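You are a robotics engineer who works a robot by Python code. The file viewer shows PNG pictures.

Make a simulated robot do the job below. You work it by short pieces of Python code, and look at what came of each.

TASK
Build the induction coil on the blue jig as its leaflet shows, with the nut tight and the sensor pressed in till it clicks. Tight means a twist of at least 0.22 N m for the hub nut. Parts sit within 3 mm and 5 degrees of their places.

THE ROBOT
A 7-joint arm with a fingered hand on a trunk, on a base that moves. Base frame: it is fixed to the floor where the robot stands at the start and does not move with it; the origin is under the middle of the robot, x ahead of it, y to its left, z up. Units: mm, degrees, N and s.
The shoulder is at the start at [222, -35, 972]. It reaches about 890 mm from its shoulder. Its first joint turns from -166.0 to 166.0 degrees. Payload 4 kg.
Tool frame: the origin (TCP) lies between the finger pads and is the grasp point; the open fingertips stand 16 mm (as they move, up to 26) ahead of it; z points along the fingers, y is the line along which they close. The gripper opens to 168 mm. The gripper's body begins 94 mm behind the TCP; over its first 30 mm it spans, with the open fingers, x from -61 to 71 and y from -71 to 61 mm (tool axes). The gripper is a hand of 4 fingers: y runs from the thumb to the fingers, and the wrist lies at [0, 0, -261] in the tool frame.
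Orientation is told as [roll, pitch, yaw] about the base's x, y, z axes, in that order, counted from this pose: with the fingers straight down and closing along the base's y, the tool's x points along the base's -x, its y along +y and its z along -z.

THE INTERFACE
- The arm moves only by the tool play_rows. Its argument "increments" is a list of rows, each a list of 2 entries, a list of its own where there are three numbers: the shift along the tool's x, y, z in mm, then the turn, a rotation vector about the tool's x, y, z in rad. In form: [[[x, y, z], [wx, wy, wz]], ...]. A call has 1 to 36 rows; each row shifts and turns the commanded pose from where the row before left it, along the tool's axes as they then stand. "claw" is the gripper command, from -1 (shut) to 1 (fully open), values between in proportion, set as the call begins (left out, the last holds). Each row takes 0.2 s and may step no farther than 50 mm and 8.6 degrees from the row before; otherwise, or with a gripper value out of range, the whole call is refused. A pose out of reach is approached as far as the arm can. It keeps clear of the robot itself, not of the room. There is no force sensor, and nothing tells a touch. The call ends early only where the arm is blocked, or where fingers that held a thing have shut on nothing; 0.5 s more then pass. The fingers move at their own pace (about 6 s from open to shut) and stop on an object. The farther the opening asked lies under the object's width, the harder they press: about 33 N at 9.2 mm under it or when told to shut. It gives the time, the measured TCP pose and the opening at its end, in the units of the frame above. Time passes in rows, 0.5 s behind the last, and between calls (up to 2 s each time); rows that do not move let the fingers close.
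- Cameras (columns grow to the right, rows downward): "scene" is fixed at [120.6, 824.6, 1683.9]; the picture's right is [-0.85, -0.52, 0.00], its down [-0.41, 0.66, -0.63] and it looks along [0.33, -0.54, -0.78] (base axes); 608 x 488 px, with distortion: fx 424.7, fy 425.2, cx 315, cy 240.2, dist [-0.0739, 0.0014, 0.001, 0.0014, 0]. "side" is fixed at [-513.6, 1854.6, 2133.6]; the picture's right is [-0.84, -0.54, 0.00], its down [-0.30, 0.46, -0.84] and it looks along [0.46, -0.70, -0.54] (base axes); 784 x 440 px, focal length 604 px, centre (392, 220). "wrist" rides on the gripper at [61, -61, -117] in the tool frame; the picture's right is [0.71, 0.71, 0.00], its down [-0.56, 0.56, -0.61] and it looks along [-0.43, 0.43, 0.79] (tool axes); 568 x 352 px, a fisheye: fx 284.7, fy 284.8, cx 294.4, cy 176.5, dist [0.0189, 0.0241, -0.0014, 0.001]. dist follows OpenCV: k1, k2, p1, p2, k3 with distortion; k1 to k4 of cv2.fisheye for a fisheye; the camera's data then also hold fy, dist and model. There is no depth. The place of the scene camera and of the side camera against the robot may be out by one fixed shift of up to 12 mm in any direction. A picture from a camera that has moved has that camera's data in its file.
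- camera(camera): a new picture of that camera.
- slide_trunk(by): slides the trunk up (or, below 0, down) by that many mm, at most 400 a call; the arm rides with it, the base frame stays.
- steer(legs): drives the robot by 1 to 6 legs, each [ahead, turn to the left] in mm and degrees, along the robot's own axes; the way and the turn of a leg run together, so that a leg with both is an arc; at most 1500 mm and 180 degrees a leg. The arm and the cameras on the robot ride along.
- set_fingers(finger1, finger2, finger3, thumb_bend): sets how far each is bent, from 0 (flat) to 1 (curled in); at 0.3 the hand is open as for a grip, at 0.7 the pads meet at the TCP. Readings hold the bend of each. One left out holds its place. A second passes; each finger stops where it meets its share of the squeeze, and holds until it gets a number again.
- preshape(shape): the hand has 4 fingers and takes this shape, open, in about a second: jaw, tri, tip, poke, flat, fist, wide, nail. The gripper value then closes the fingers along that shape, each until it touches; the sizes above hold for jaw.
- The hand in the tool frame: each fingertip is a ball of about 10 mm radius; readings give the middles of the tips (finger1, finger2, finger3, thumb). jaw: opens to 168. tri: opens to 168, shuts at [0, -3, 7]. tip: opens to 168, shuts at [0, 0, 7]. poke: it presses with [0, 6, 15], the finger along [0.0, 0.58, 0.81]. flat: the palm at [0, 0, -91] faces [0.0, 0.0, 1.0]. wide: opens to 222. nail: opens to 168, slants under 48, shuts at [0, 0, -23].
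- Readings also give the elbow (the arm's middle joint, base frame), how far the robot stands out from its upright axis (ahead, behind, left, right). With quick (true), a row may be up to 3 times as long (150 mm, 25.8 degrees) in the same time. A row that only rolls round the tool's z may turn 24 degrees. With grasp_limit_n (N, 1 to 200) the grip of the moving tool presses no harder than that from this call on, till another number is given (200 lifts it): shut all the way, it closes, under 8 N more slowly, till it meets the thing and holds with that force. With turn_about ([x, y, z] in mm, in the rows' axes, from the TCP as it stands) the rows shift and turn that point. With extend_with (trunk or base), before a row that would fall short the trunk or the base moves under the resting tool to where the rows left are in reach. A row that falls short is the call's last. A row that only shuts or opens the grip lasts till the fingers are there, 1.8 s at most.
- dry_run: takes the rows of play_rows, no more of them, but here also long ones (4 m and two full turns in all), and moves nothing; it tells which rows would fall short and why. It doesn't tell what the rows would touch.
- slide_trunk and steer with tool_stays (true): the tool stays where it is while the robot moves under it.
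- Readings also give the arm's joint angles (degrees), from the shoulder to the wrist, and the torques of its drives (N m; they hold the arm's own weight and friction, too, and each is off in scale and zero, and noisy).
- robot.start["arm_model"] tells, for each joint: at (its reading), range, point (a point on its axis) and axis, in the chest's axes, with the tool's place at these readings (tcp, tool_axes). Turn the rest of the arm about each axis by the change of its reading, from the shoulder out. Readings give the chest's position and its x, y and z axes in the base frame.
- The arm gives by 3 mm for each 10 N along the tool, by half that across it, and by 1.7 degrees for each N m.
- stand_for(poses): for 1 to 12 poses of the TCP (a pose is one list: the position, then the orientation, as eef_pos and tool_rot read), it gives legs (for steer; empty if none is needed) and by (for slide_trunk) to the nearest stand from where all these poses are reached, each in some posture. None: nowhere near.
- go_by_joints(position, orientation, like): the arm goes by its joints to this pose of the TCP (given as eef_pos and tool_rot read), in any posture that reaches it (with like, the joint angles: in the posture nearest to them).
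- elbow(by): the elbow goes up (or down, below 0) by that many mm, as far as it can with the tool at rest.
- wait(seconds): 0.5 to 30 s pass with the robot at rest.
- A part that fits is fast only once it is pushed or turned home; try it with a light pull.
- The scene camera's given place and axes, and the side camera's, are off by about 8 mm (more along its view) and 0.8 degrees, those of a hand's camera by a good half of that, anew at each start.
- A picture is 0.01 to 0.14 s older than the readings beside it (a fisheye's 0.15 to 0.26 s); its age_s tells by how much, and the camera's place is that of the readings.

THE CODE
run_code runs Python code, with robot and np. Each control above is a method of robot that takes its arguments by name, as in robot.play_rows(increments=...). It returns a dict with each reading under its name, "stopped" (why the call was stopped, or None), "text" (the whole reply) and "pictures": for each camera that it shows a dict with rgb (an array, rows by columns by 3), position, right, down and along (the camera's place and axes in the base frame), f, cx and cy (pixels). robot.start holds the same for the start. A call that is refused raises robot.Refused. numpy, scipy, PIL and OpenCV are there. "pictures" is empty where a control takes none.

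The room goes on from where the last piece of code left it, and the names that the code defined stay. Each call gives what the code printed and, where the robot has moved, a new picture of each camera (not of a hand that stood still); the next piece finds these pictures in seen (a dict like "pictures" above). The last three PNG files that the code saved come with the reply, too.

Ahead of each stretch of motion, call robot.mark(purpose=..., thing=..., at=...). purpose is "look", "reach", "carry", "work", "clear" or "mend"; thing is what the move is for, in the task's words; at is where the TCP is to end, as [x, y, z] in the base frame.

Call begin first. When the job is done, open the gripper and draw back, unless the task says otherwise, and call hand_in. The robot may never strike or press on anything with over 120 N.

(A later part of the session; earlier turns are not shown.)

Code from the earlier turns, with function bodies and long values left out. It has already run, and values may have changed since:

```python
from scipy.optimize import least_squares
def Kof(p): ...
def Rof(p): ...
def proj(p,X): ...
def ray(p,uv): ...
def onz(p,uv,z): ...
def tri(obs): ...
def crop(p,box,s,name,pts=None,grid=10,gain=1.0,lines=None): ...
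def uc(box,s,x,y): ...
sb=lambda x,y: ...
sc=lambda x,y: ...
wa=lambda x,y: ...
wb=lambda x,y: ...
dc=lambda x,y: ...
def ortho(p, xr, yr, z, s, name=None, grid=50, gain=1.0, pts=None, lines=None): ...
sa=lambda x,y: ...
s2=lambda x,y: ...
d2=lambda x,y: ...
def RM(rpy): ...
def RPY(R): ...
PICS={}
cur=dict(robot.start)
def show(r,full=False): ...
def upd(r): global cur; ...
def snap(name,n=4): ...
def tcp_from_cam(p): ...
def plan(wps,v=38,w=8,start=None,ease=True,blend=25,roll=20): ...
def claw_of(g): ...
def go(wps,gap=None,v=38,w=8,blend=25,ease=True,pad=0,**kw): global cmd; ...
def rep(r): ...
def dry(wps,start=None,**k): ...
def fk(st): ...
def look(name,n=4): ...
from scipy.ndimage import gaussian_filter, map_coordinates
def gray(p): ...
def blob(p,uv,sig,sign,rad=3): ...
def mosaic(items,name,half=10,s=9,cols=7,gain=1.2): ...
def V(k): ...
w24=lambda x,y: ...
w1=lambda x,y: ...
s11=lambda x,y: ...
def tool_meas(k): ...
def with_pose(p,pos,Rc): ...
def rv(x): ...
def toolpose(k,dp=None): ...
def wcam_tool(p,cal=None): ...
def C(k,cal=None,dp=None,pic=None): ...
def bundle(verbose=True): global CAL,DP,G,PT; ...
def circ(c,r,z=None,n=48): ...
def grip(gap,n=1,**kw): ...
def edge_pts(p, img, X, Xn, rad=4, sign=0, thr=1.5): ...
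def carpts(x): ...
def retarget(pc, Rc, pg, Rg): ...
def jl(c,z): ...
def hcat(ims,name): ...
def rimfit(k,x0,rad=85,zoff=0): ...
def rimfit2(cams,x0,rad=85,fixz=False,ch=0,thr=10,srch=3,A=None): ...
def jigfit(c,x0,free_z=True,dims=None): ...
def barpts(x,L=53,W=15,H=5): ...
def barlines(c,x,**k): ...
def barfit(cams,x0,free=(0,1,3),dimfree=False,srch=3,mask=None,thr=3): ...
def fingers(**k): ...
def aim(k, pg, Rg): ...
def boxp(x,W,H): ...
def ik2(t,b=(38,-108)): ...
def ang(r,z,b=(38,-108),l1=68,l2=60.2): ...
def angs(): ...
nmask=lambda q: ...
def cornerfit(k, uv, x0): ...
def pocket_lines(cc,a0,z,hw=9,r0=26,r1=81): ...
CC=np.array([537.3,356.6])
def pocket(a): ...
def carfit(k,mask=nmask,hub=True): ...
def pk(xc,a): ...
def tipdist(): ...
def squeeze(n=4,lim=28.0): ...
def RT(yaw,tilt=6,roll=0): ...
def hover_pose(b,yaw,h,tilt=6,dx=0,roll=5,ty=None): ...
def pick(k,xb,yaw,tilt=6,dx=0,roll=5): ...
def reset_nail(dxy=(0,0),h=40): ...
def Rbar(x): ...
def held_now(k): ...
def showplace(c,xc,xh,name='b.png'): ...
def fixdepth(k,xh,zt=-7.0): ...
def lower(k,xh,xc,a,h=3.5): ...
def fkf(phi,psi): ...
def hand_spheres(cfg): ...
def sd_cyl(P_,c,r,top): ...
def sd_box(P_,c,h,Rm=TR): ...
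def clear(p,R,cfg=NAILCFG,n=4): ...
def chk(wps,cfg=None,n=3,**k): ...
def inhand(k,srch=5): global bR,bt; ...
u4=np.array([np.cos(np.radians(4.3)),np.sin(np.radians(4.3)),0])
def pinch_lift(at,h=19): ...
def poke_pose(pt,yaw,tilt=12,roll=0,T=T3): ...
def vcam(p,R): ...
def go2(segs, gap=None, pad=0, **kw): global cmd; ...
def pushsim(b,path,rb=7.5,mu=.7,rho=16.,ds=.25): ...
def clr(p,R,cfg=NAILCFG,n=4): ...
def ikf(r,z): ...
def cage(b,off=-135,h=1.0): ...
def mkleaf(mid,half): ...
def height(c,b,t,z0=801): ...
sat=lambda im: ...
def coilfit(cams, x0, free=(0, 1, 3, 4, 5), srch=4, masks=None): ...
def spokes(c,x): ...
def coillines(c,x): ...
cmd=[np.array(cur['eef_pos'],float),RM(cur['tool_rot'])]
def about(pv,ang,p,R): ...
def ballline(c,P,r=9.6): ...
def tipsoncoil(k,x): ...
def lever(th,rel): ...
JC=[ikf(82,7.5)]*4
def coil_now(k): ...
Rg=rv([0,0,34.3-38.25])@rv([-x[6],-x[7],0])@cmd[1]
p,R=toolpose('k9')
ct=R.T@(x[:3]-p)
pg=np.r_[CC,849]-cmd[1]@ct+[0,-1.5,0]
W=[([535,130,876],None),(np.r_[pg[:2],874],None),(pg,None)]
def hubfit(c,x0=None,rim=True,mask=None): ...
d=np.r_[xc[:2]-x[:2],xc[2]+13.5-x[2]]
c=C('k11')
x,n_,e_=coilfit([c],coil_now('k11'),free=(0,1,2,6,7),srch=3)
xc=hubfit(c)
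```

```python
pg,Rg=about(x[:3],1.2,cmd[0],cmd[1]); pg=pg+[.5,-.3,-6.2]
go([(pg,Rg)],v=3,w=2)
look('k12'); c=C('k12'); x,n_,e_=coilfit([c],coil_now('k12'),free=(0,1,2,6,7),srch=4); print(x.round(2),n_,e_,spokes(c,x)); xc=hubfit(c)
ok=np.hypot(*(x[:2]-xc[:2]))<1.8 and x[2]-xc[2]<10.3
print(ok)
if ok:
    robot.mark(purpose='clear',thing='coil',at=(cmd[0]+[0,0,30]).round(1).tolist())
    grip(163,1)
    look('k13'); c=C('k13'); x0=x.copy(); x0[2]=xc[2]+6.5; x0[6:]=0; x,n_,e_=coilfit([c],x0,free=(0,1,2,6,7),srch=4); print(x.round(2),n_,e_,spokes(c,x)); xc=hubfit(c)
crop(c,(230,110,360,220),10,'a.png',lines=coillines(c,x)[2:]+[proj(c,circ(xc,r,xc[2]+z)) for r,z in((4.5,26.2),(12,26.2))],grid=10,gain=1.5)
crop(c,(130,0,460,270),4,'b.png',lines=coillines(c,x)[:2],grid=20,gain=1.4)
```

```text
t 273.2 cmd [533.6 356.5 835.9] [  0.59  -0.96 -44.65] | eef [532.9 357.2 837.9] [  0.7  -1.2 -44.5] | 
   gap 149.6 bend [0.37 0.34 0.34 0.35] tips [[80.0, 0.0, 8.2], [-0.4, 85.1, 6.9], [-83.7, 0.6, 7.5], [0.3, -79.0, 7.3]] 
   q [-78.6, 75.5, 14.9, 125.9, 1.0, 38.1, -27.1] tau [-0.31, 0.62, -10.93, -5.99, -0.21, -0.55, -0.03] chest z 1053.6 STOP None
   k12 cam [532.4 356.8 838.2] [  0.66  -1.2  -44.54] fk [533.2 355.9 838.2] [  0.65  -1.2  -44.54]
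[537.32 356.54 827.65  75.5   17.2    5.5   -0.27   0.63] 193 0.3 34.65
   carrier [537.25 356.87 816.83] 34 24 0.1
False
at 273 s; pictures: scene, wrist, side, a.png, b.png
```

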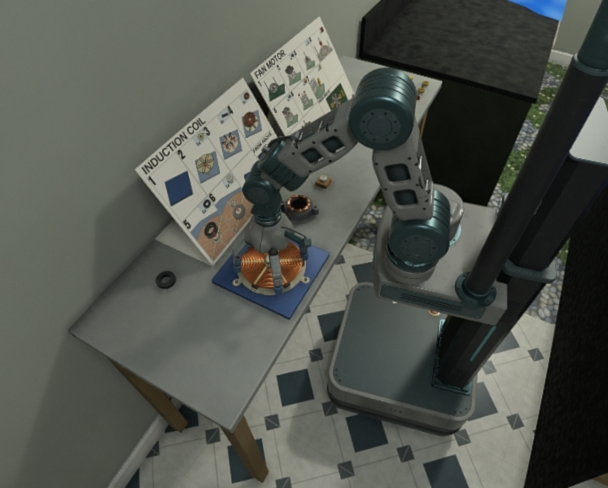

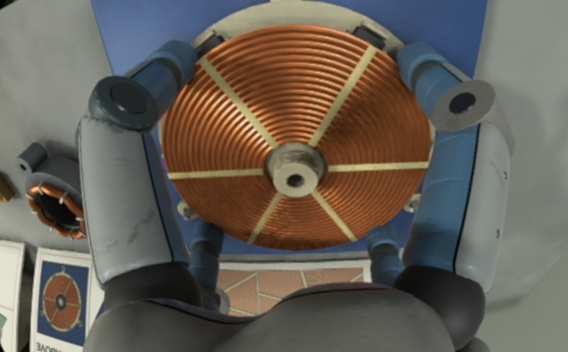

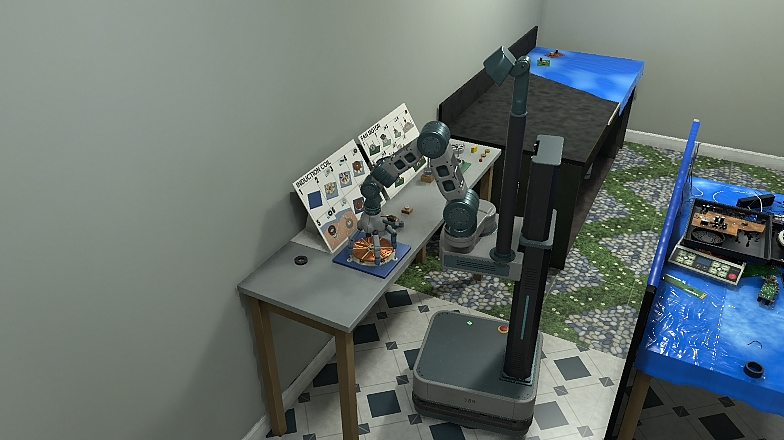

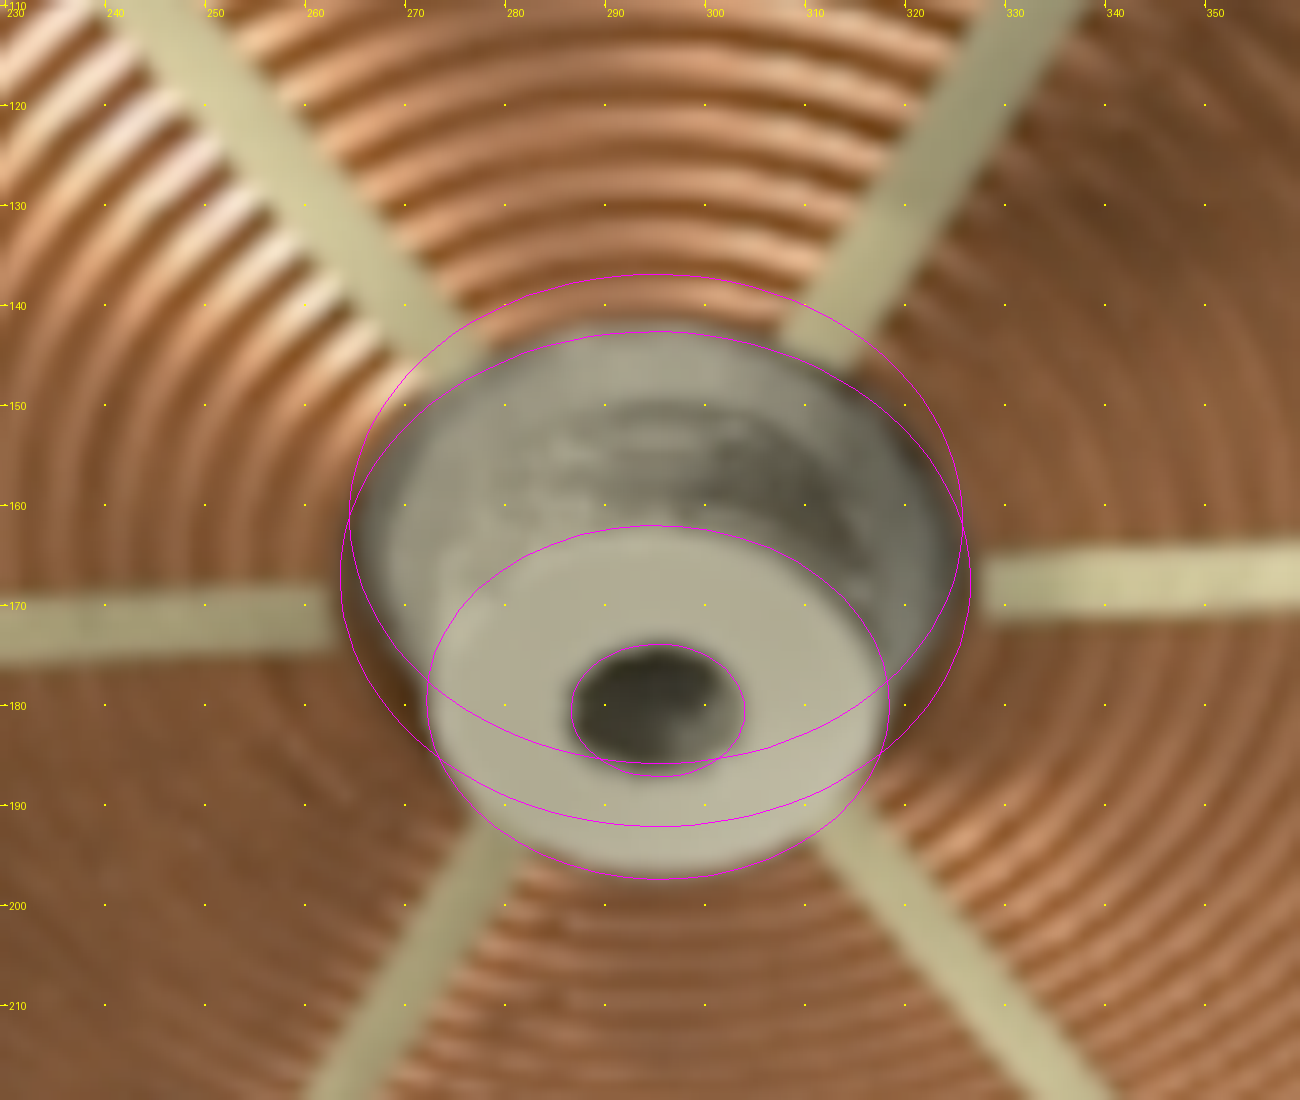

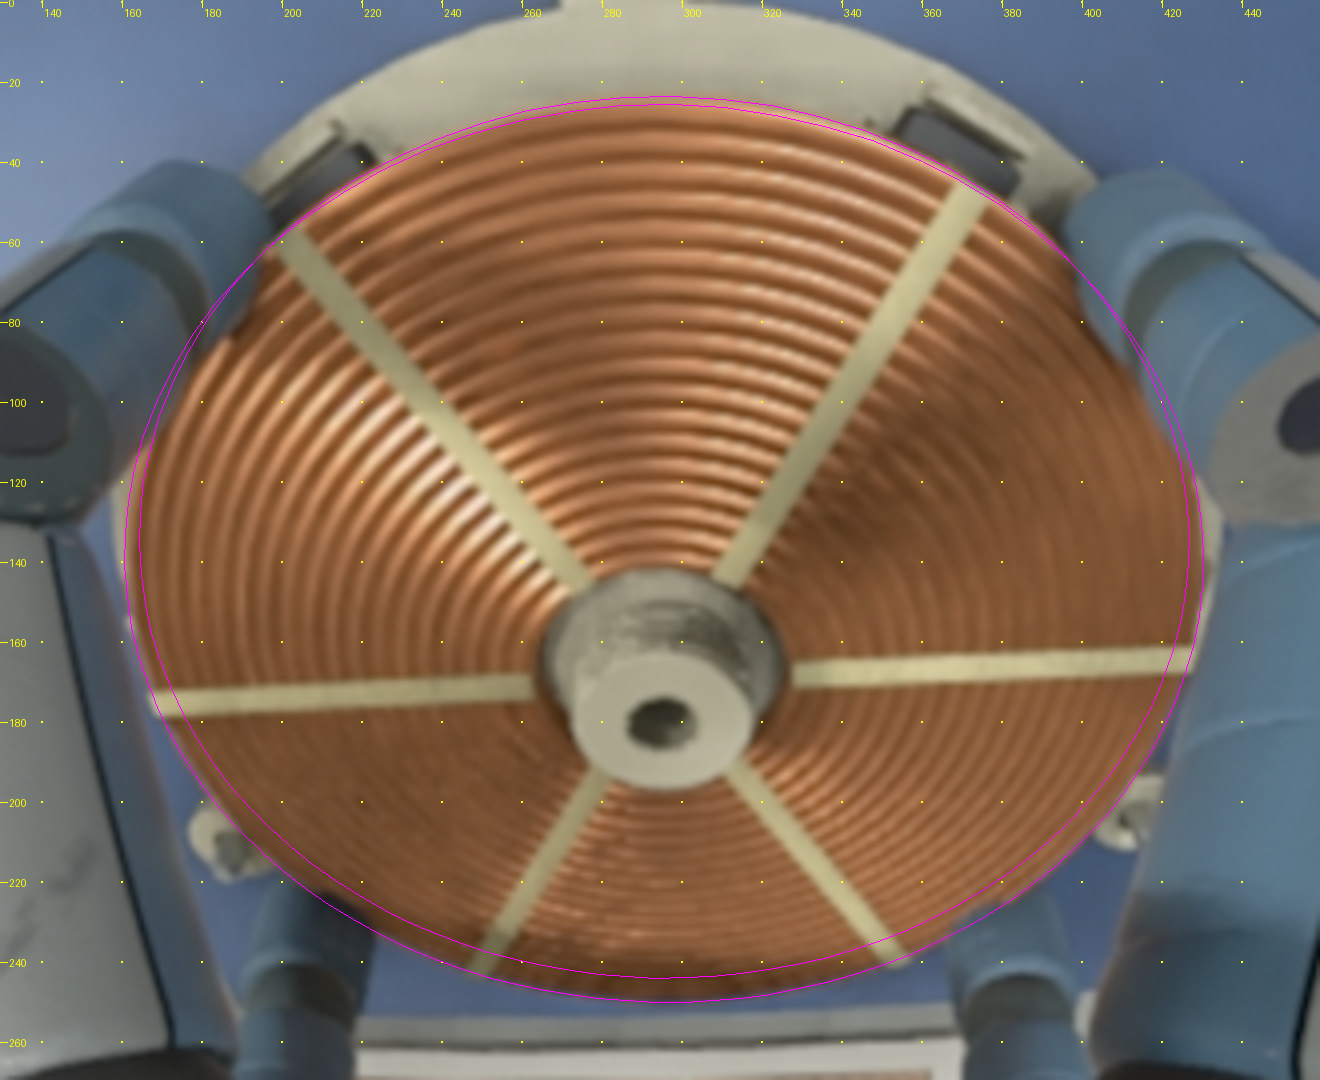

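```python
pg,Rg=about(x[:3]-u4*60,1.9,cmd[0],cmd[1]); pg=pg+[0,0,1.2]
go([(pg,Rg)],v=3,w=2)
look('k13'); c=C('k13'); x,n_,e_=coilfit([c],coil_now('k13'),free=(0,1,2,6,7),srch=4); print(x.round(2),n_,e_,spokes(c,x)); xc=hubfit(c)
ok=np.hypot(*(x[:2]-xc[:2]))<1.8 and x[2]-xc[2]<10.0
print(ok)
if ok:
    robot.mark(purpose='clear',thing='coil',at=(cmd[0]+[0,0,30]).round(1).tolist())
    grip(163,1)
    look('k14'); c=C('k14'); x0=x.copy(); x0[2]=xc[2]+6.5; x0[6:]=0; x,n_,e_=coilfit([c],x0,free=(0,1,2,6,7),srch=4); print(x.round(2),n_,e_,spokes(c,x)); xc=hubfit(c)
crop(c,(230,110,360,220),10,'a.png',lines=coillines(c,x)[2:]+[proj(c,circ(xc,r,xc[2]+z)) for r,z in((4.5,26.2),(12,26.2))],grid=10,gain=1.5)
crop(c,(130,0,460,270),4,'b.png',lines=coillines(c,x)[:2],grid=20,gain=1.4)
```

```text
t 273.9 cmd [533.8 356.5 835.2] [ -0.84   0.29 -44.64] | eef [533.4 357.6 838.2] [  0.   -0.4 -44.5] | 
   gap 150.3 bend [0.37 0.34 0.34 0.35] tips [[80.0, 0.0, 8.2], [-0.4, 85.1, 6.9], [-83.7, 0.6, 7.5], [0.3, -79.0, 7.3]] 
   q [-77.8, 75.0, 15.4, 125.0, 0.5, 39.5, -27.1] tau [-0.24, 0.35, -10.52, -6.19, -0.53, -0.31, -0.13] chest z 1053.3 STOP None
   k13 cam [534.4 357.2 837.7] [  0.04  -0.45 -44.5 ] fk [533.3 356.9 838.5] [ -0.05  -0.4  -44.53]
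[537.81 357.15 827.86  75.5   17.2    5.5   -0.25   0.95] 193 0.21 34.62
   carrier [537.5  357.39 816.99] 35 24 0.12
False
at 274 s; pictures: scene, wrist, side, a.png, b.png
```

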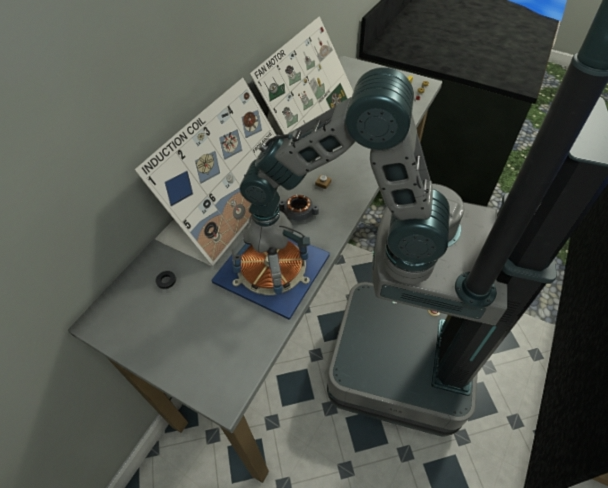

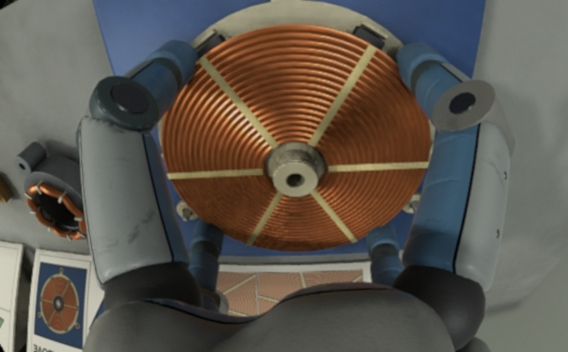

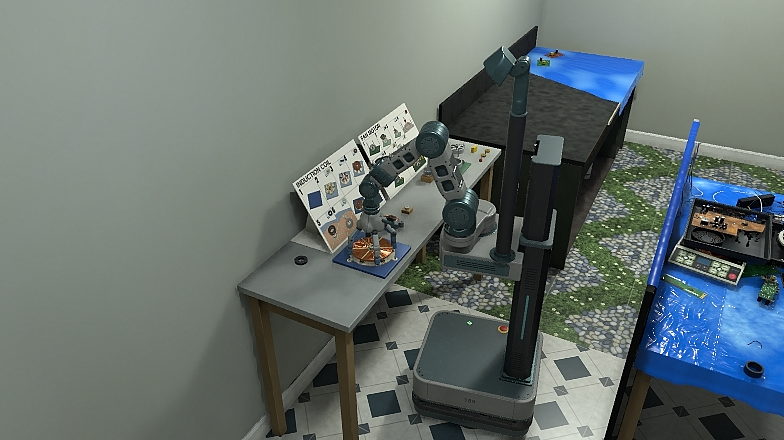

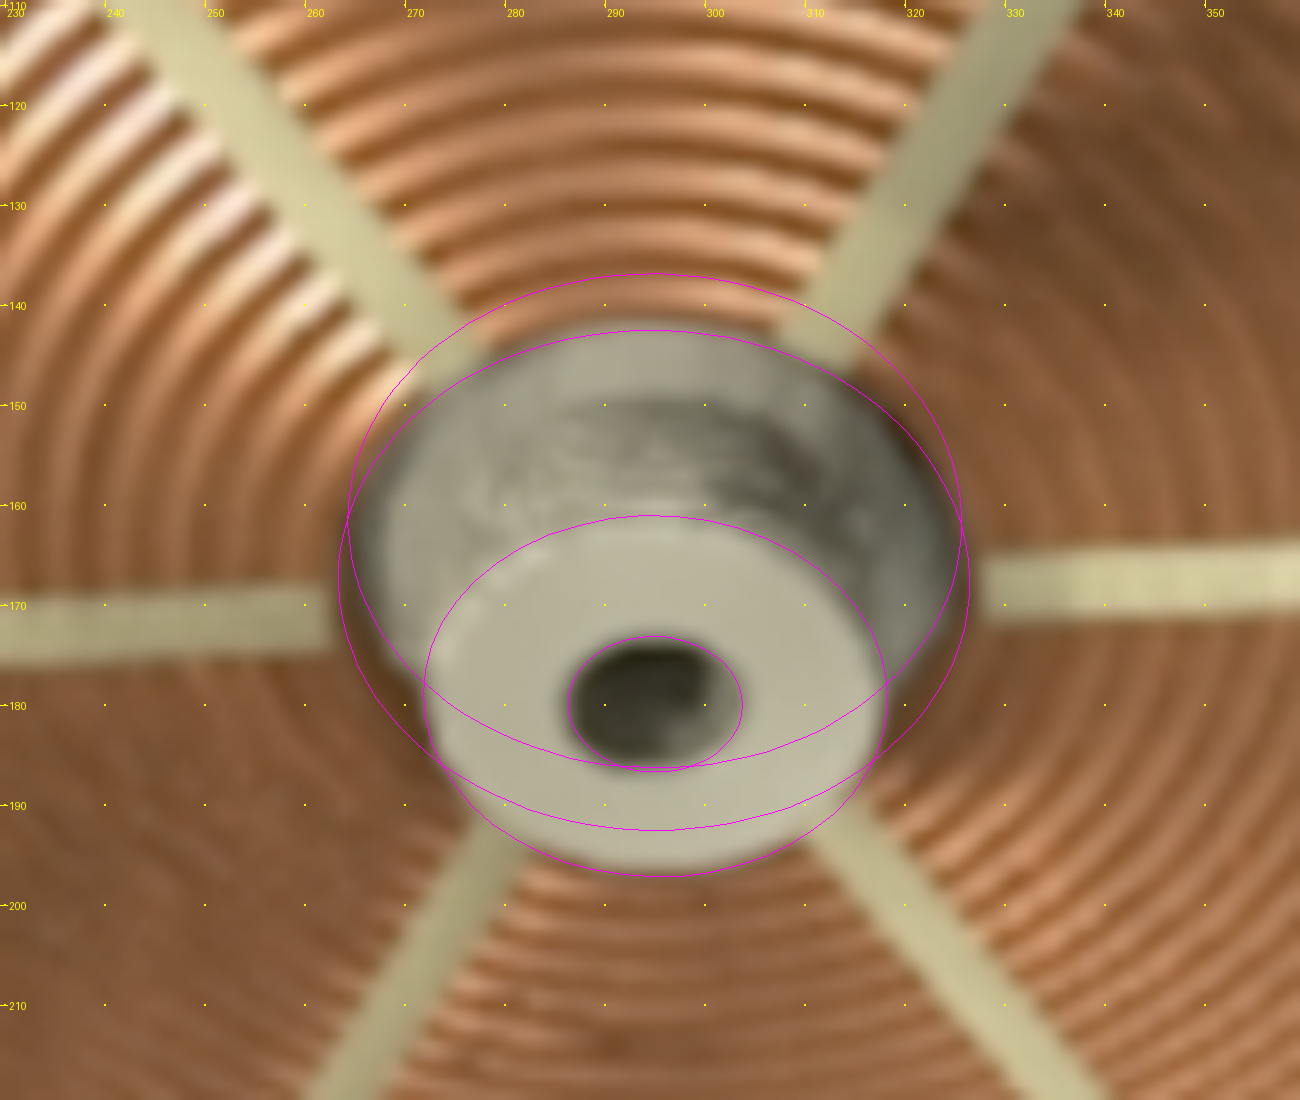

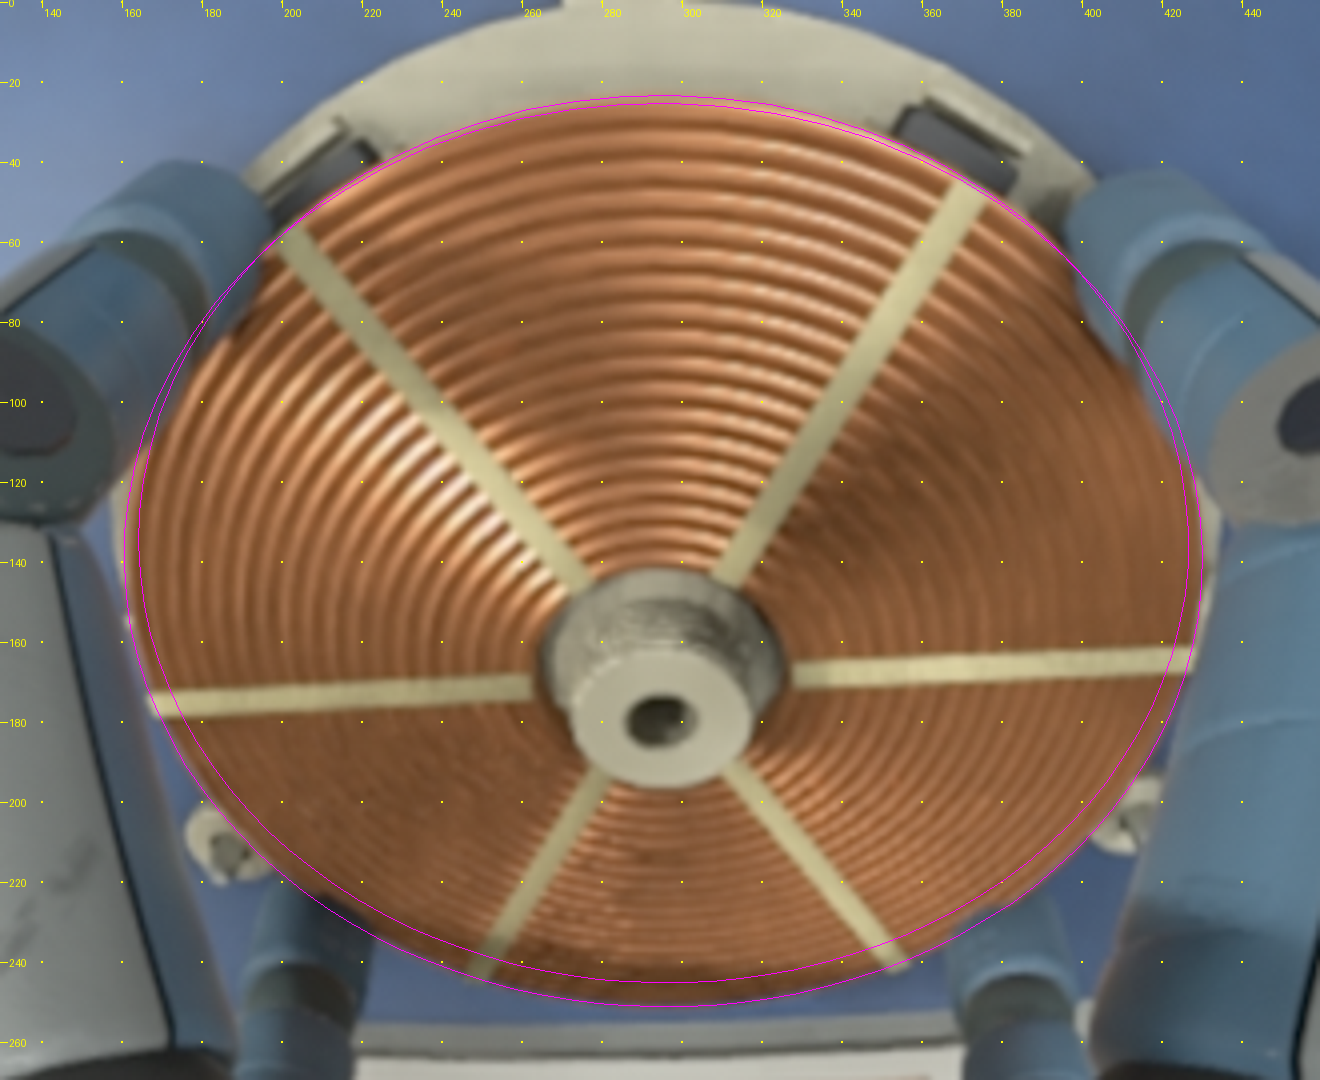

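```python
ims=[]
for k in ('e5','c4','g9'):
    c_=C(k); x_=carfit(k); ims.append(crop(c_,(295,30,425,155),5,None,grid=10,gain=1.1))
    # radial profile toward the camera side and to the left
    print(k,(c_['position']-x_).round(1))
hcat(ims[:2],'a.png')
c_=C('e5'); x_=carfit('e5')
crop(c_,(295,30,425,155),9,'b.png',grid=10,gain=1.1,lines=[proj(c_,circ(x_,r,x_[2]+z)) for r,z in((22.5,6),(15.7,11),(12,26.2))])
print([k for k in PICS if k.startswith('p')]); 
ims=[]
for k in ('p1','p2','p3','p8','p9','p10'):
    try: ims.append(crop(V(k),(200,40,400,240),2.3,None,grid=0,gain=1.2))
    except Exception as e: print(k,e)
hcat(ims[:3],'c.png')
```

```text
carrier [535.99 357.14 815.84] 31 24 0.11
e5 [ 34.5 -48.2 122.3]
   carrier [536.76 357.36 817.35] 28 24 0.1
c4 [-25.8 -52.8 120.7]
   carrier [535.58 355.9  816.62] 37 24 0.29
g9 [ 23.1  53.6 124.6]
   carrier [535.99 357.14 815.84] 31 24 0.11
['p0', 'p1', 'p2', 'p3', 'p4', 'p5', 'p6', 'p7', 'p8', 'p9', 'p10']
at 274 s; pictures: a.png, b.png, c.png
```

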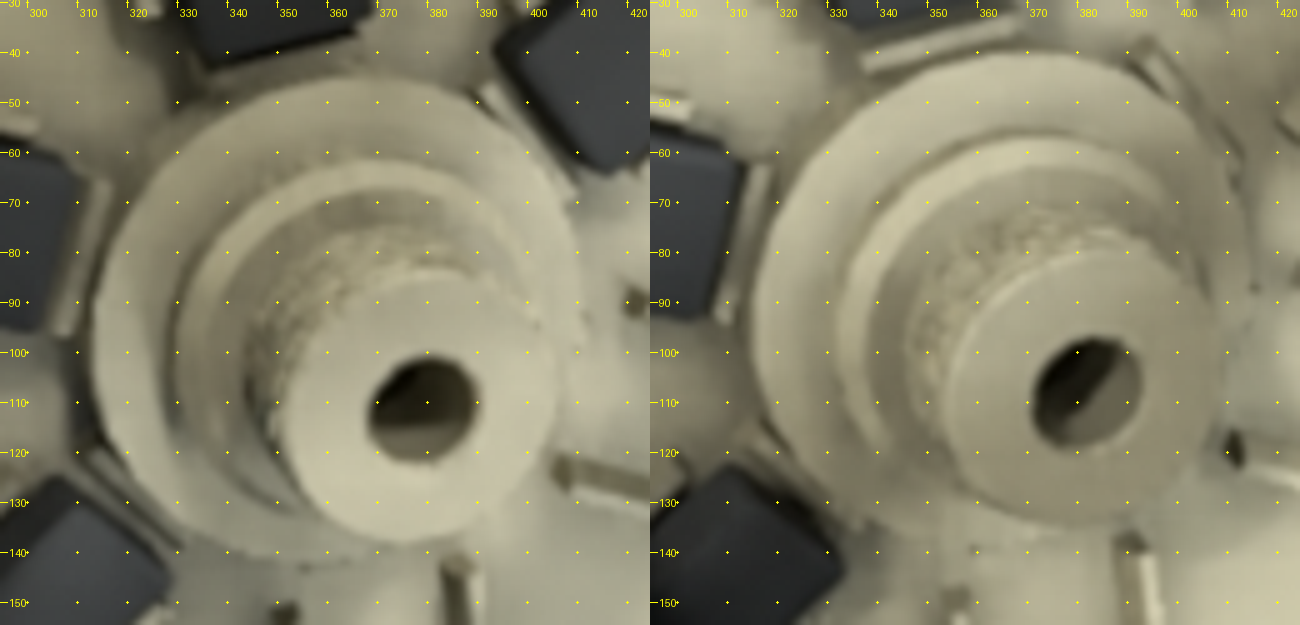

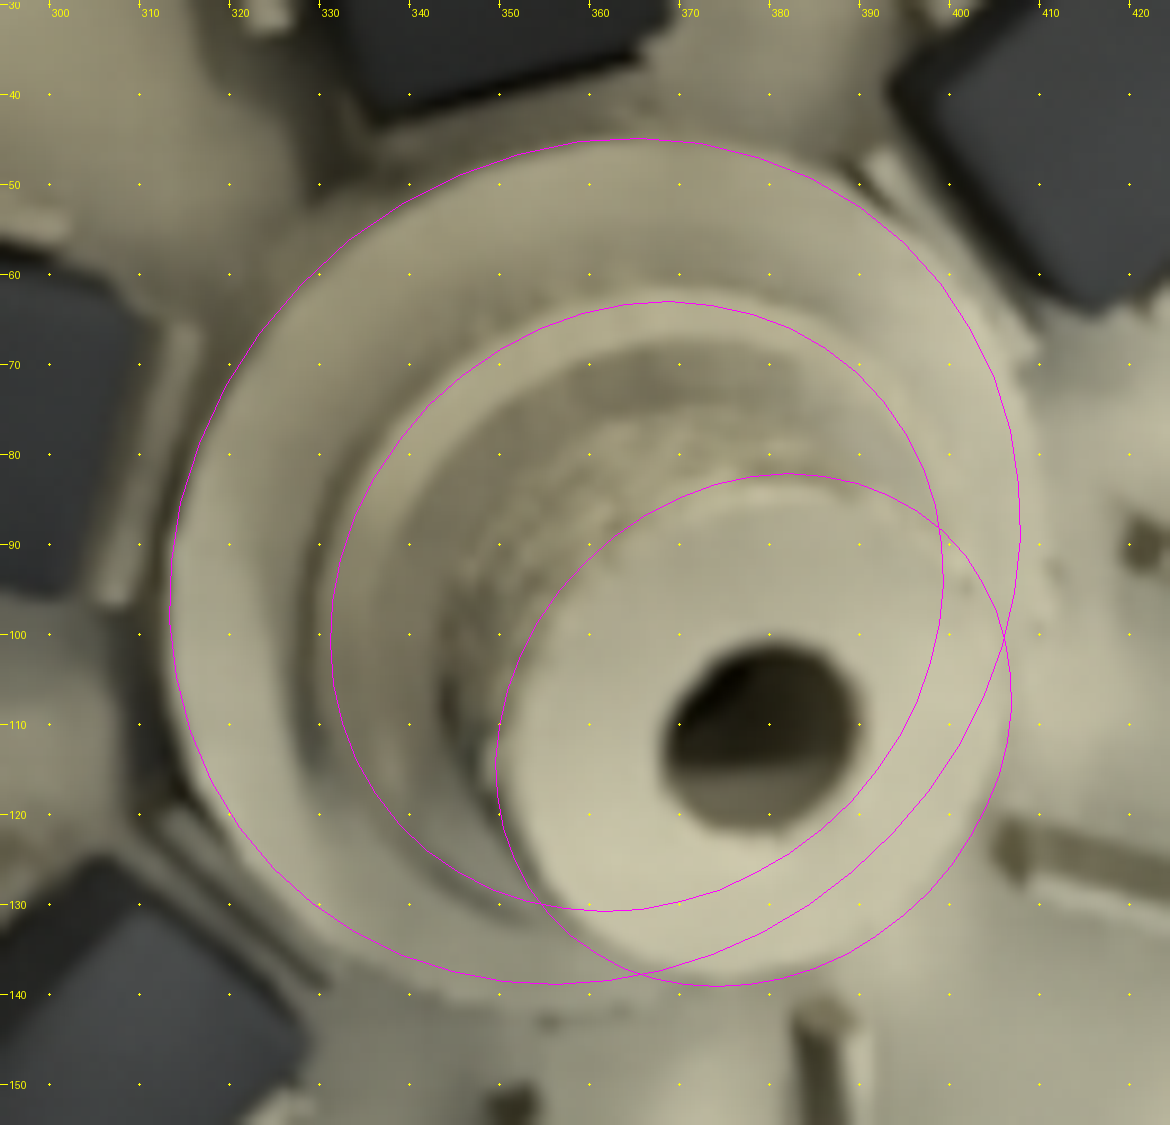

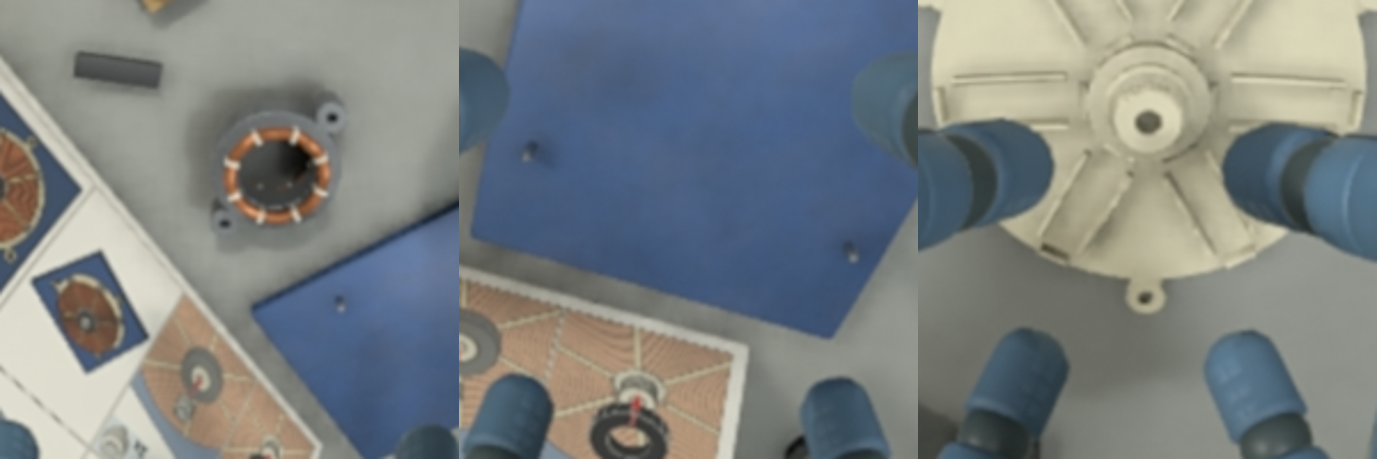

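```python
def ring(k,pts):
    c_=C(k); x_=XK[k]
    s=least_squares(lambda y:[np.hypot(*(onz(c_,uv,x_[2]+y[1])[:2]-x_[:2]))-y[0] for uv in pts],[18,8]); return s.x.round(1),np.abs(s.fun).max().round(2)
XK={k:carfit(k) for k in('e5','c4')}
print('boss',ring('e5',[(313,95),(330,58),(365,45),(400,62),(409,90),(355,141.5),(330,136)]),ring('c4',[(315,90),(330,54),(370,40),(403,55),(414,85),(360,137),(330,128)]))
print('ring2',ring('e5',[(328.5,100),(342,73),(368,61),(392,71),(401,92),(352,131),(333,118)]),ring('c4',[(331.5,95),(345,67),(372,56),(396,65),(338,117)]))
print('ring3',ring('e5',[(334,100),(346,77),(370,67),(391,76),(340,120)]),ring('c4',[(338,95),(350,72),(374,63),(395,72),(343,117)]))
crop(C('k13'),(240,120,350,210),11,'a.png',grid=10,gain=1.2)
```

```text
carrier [535.99 357.14 815.84] 31 24 0.11
   carrier [536.76 357.36 817.35] 28 24 0.1
boss (array([23. ,  7.4]), np.float64(1.31)) (array([23.1,  6.9]), np.float64(0.51))
ring2 (array([16.6, 11. ]), np.float64(0.4)) (array([16.9, 11.7]), np.float64(0.19))
ring3 (array([14.6, 12.8]), np.float64(0.31)) (array([14.6, 13.7]), np.float64(0.23))
at 274 s; pictures: a.png
```

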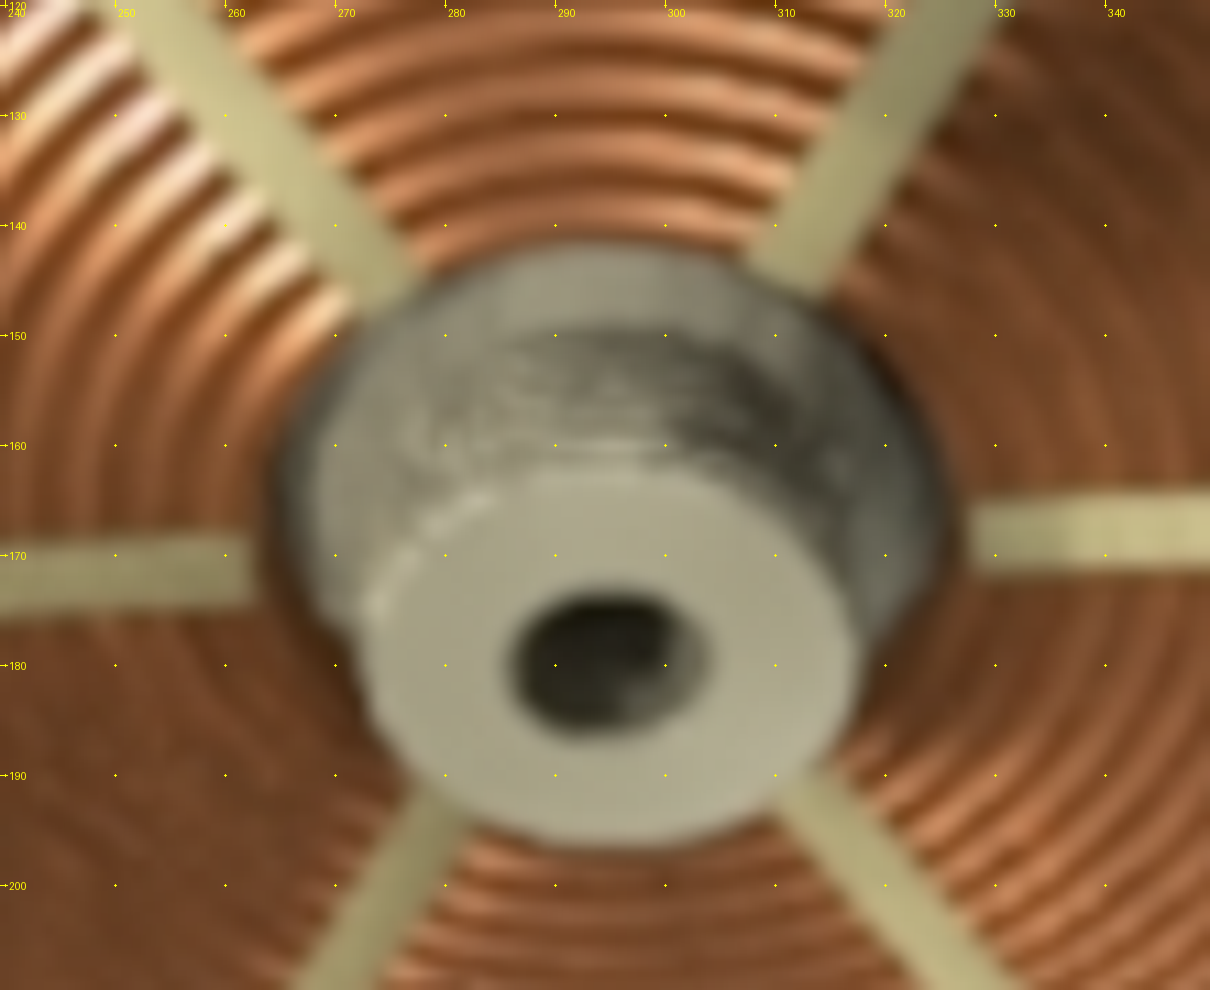

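```python
Rg=RM([1.49,-1.74,-44.67]); pg=np.array([533.3,356.5,837.0])
go([(pg,Rg)],v=3,w=2.5)
robot.mark(purpose='clear',thing='coil',at=(cmd[0]+[0,0,30]).round(1).tolist())
grip(163,1)
look('k14'); c=C('k14'); x0=x.copy(); x0[2]=xc[2]+8.5; x0[6:]=0; x,n_,e_=coilfit([c],x0,free=(0,1,2,6,7),srch=4); print(x.round(2),n_,e_,spokes(c,x)); xc=hubfit(c)
crop(c,(240,120,350,210),11,'a.png',grid=10,gain=1.2)
crop(c,(130,0,460,270),4,'b.png',lines=coillines(c,x)[:2],grid=20,gain=1.4)
```

```text
t 275.0 cmd [533.3 356.5 837. ] [  1.49  -1.74 -44.67] | eef [532.4 357.5 838.1] [  1.2  -1.5 -44.4] | 
   gap 149.2 bend [0.37 0.34 0.34 0.35] tips [[80.0, 0.0, 8.2], [-0.4, 85.1, 6.9], [-83.7, 0.6, 7.5], [0.3, -79.0, 7.3]] 
   q [-78.8, 75.7, 14.3, 126.6, 1.0, 37.3, -27.2] tau [0.12, -0.74, -11.37, -6.63, -0.5, 0.15, -0.04] chest z 1053.7 STOP None
t 276.3 cmd [533.3 356.5 837. ] [  1.49  -1.74 -44.67] | eef [532.4 357.  836.1] [  1.3  -1.5 -44.4] | 
   gap 163.4 bend [0.31 0.31 0.32 0.31] tips [[91.6, 0.1, 7.0], [0.2, 90.9, 6.5], [-89.6, -0.9, 6.5], [0.4, -91.0, 6.7]] 
   q [-78.9, 75.8, 14.4, 126.8, 0.9, 36.8, -27.0] tau [0.2, 0.26, -12.57, -6.96, 0.0, -0.14, -0.1] chest z 1053.8 STOP None
   k14 cam [533.5 356.6 835.8] [  1.44  -1.63 -44.55] fk [531.7 356.3 837.7] [  1.46  -1.54 -44.58]
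[537.24 356.29 827.57  75.5   17.2    5.5   -0.08   0.54] 218 0.3 34.85
   carrier [537.61 356.55 816.74] 49 24 0.18
at 276 s; pictures: scene, wrist, side, a.png, b.png
```

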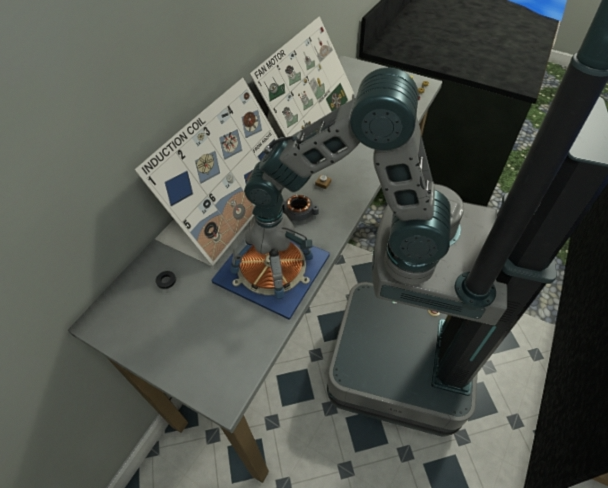

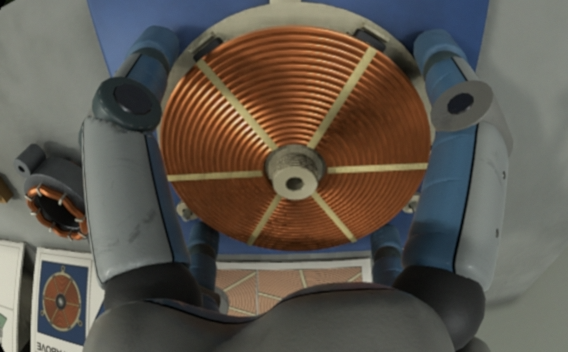

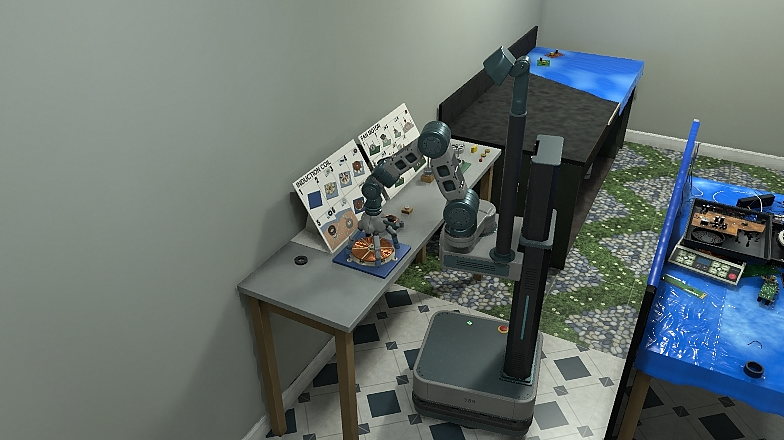

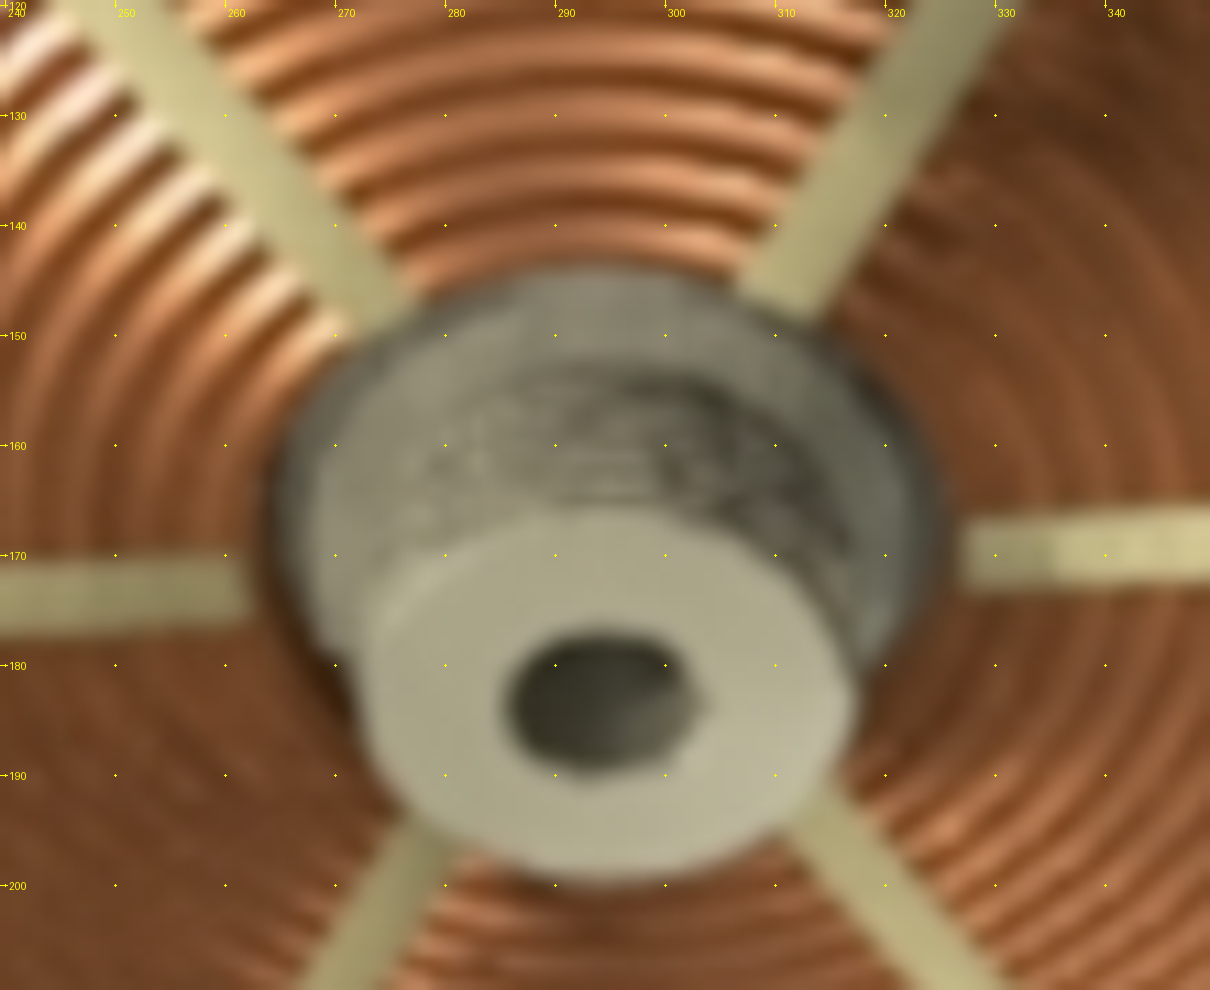

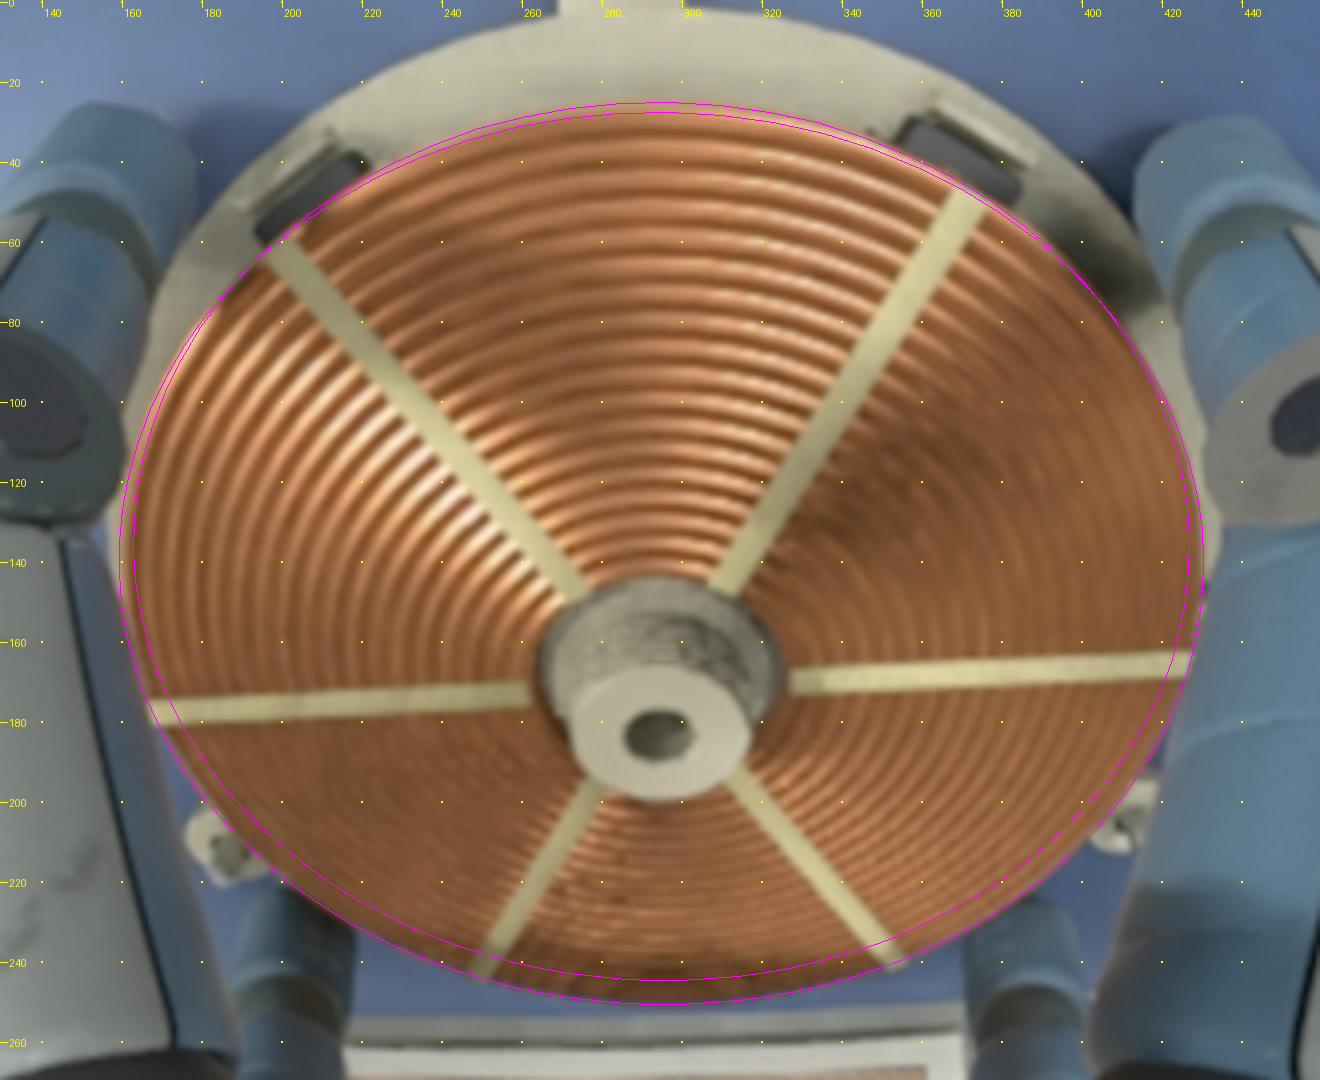

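```python
Rg=RM([0,0,-40.7]); pc=np.array([537.6,356.3,0])
robot.mark(purpose='work',thing='coil',at=[537.6,356.3,846])
go([(cmd[0]+[1,0,14],None),(pc+[0,0,859],Rg)],v=12,w=4,blend=4)
for i in range(3):
    grip(60,1)
    if cur['finger_gap']<63: break
go([(pc+[0,0,841],None)],v=4)
look('k15'); c=C('k15'); x0=x.copy(); x0[2]=xc[2]+9; x,n_,e_=coilfit([c],x0,free=(0,1,2,6,7),srch=5); print(x.round(2),n_,e_,spokes(c,x)); xc=hubfit(c)
crop(c,(240,110,350,200),11,'a.png',grid=10,gain=1.2)
crop(c,(130,0,460,270),4,'b.png',lines=coillines(c,x)[:2],grid=20,gain=1.4)
```

```text
t 277.5 cmd [537.6 356.3 859. ] [  0.    0.  -40.7] | eef [535.9 357.  859.3] [  0.    0.  -40.5] | 
   gap 163.9 bend [0.31 0.31 0.31 0.31] tips [[91.6, 0.1, 7.0], [0.2, 90.9, 6.5], [-91.2, 0.7, 7.1], [0.4, -91.0, 6.7]] 
   q [-76.7, 74.4, 12.1, 124.1, 0.0, 43.9, -31.4] tau [0.59, 0.14, -12.16, -7.56, -0.17, 0.05, -0.12] chest z 1053.8 STOP None
t 279.6 cmd [537.6 356.3 859. ] [  0.    0.  -40.7] | eef [536.1 357.  859.1] [  0.   -0.1 -40.5] | 
   gap 58.9 bend [0.56 0.56 0.56 0.56] tips [[39.4, -0.1, 7.5], [-0.4, 39.2, 7.5], [-39.2, 0.3, 6.4], [-0.2, -38.1, 6.7]] 
   q [-76.7, 74.4, 12.1, 124.1, 0.0, 43.8, -31.3] tau [0.26, 0.26, -12.04, -7.33, -0.07, -0.05, -0.09] chest z 1053.8 STOP None
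t 281.3 cmd [537.6 356.3 841. ] [  0.    0.  -40.7] | eef [536.3 357.6 851.4] [  0.1  -0.2 -40.7] | 
   gap 62.4 bend [0.56 0.56 0.56 0.55] tips [[38.8, -0.7, 5.7], [-0.2, 40.0, 6.3], [-39.2, 0.3, 6.4], [0.1, -38.4, 6.5]] 
   q [-76.5, 74.0, 13.3, 124.5, 0.1, 41.9, -31.1] tau [0.66, 0.94, -1.19, -0.5, -0.02, -1.25, -0.14] chest z 1052.0 STOP None
   k15 cam [537.3 356.4 851.8] [  0.19  -0.05 -40.59] fk [537.3 356.6 851.1] [  0.32  -0.25 -40.57]
[537.78 356.6  827.05  75.5   17.2    5.5   -0.26   0.01] 169 0.3 34.89
   carrier [538.21 356.89 816.15] 51 24 0.11
at 281 s; pictures: scene, wrist, side, a.png, b.png
```

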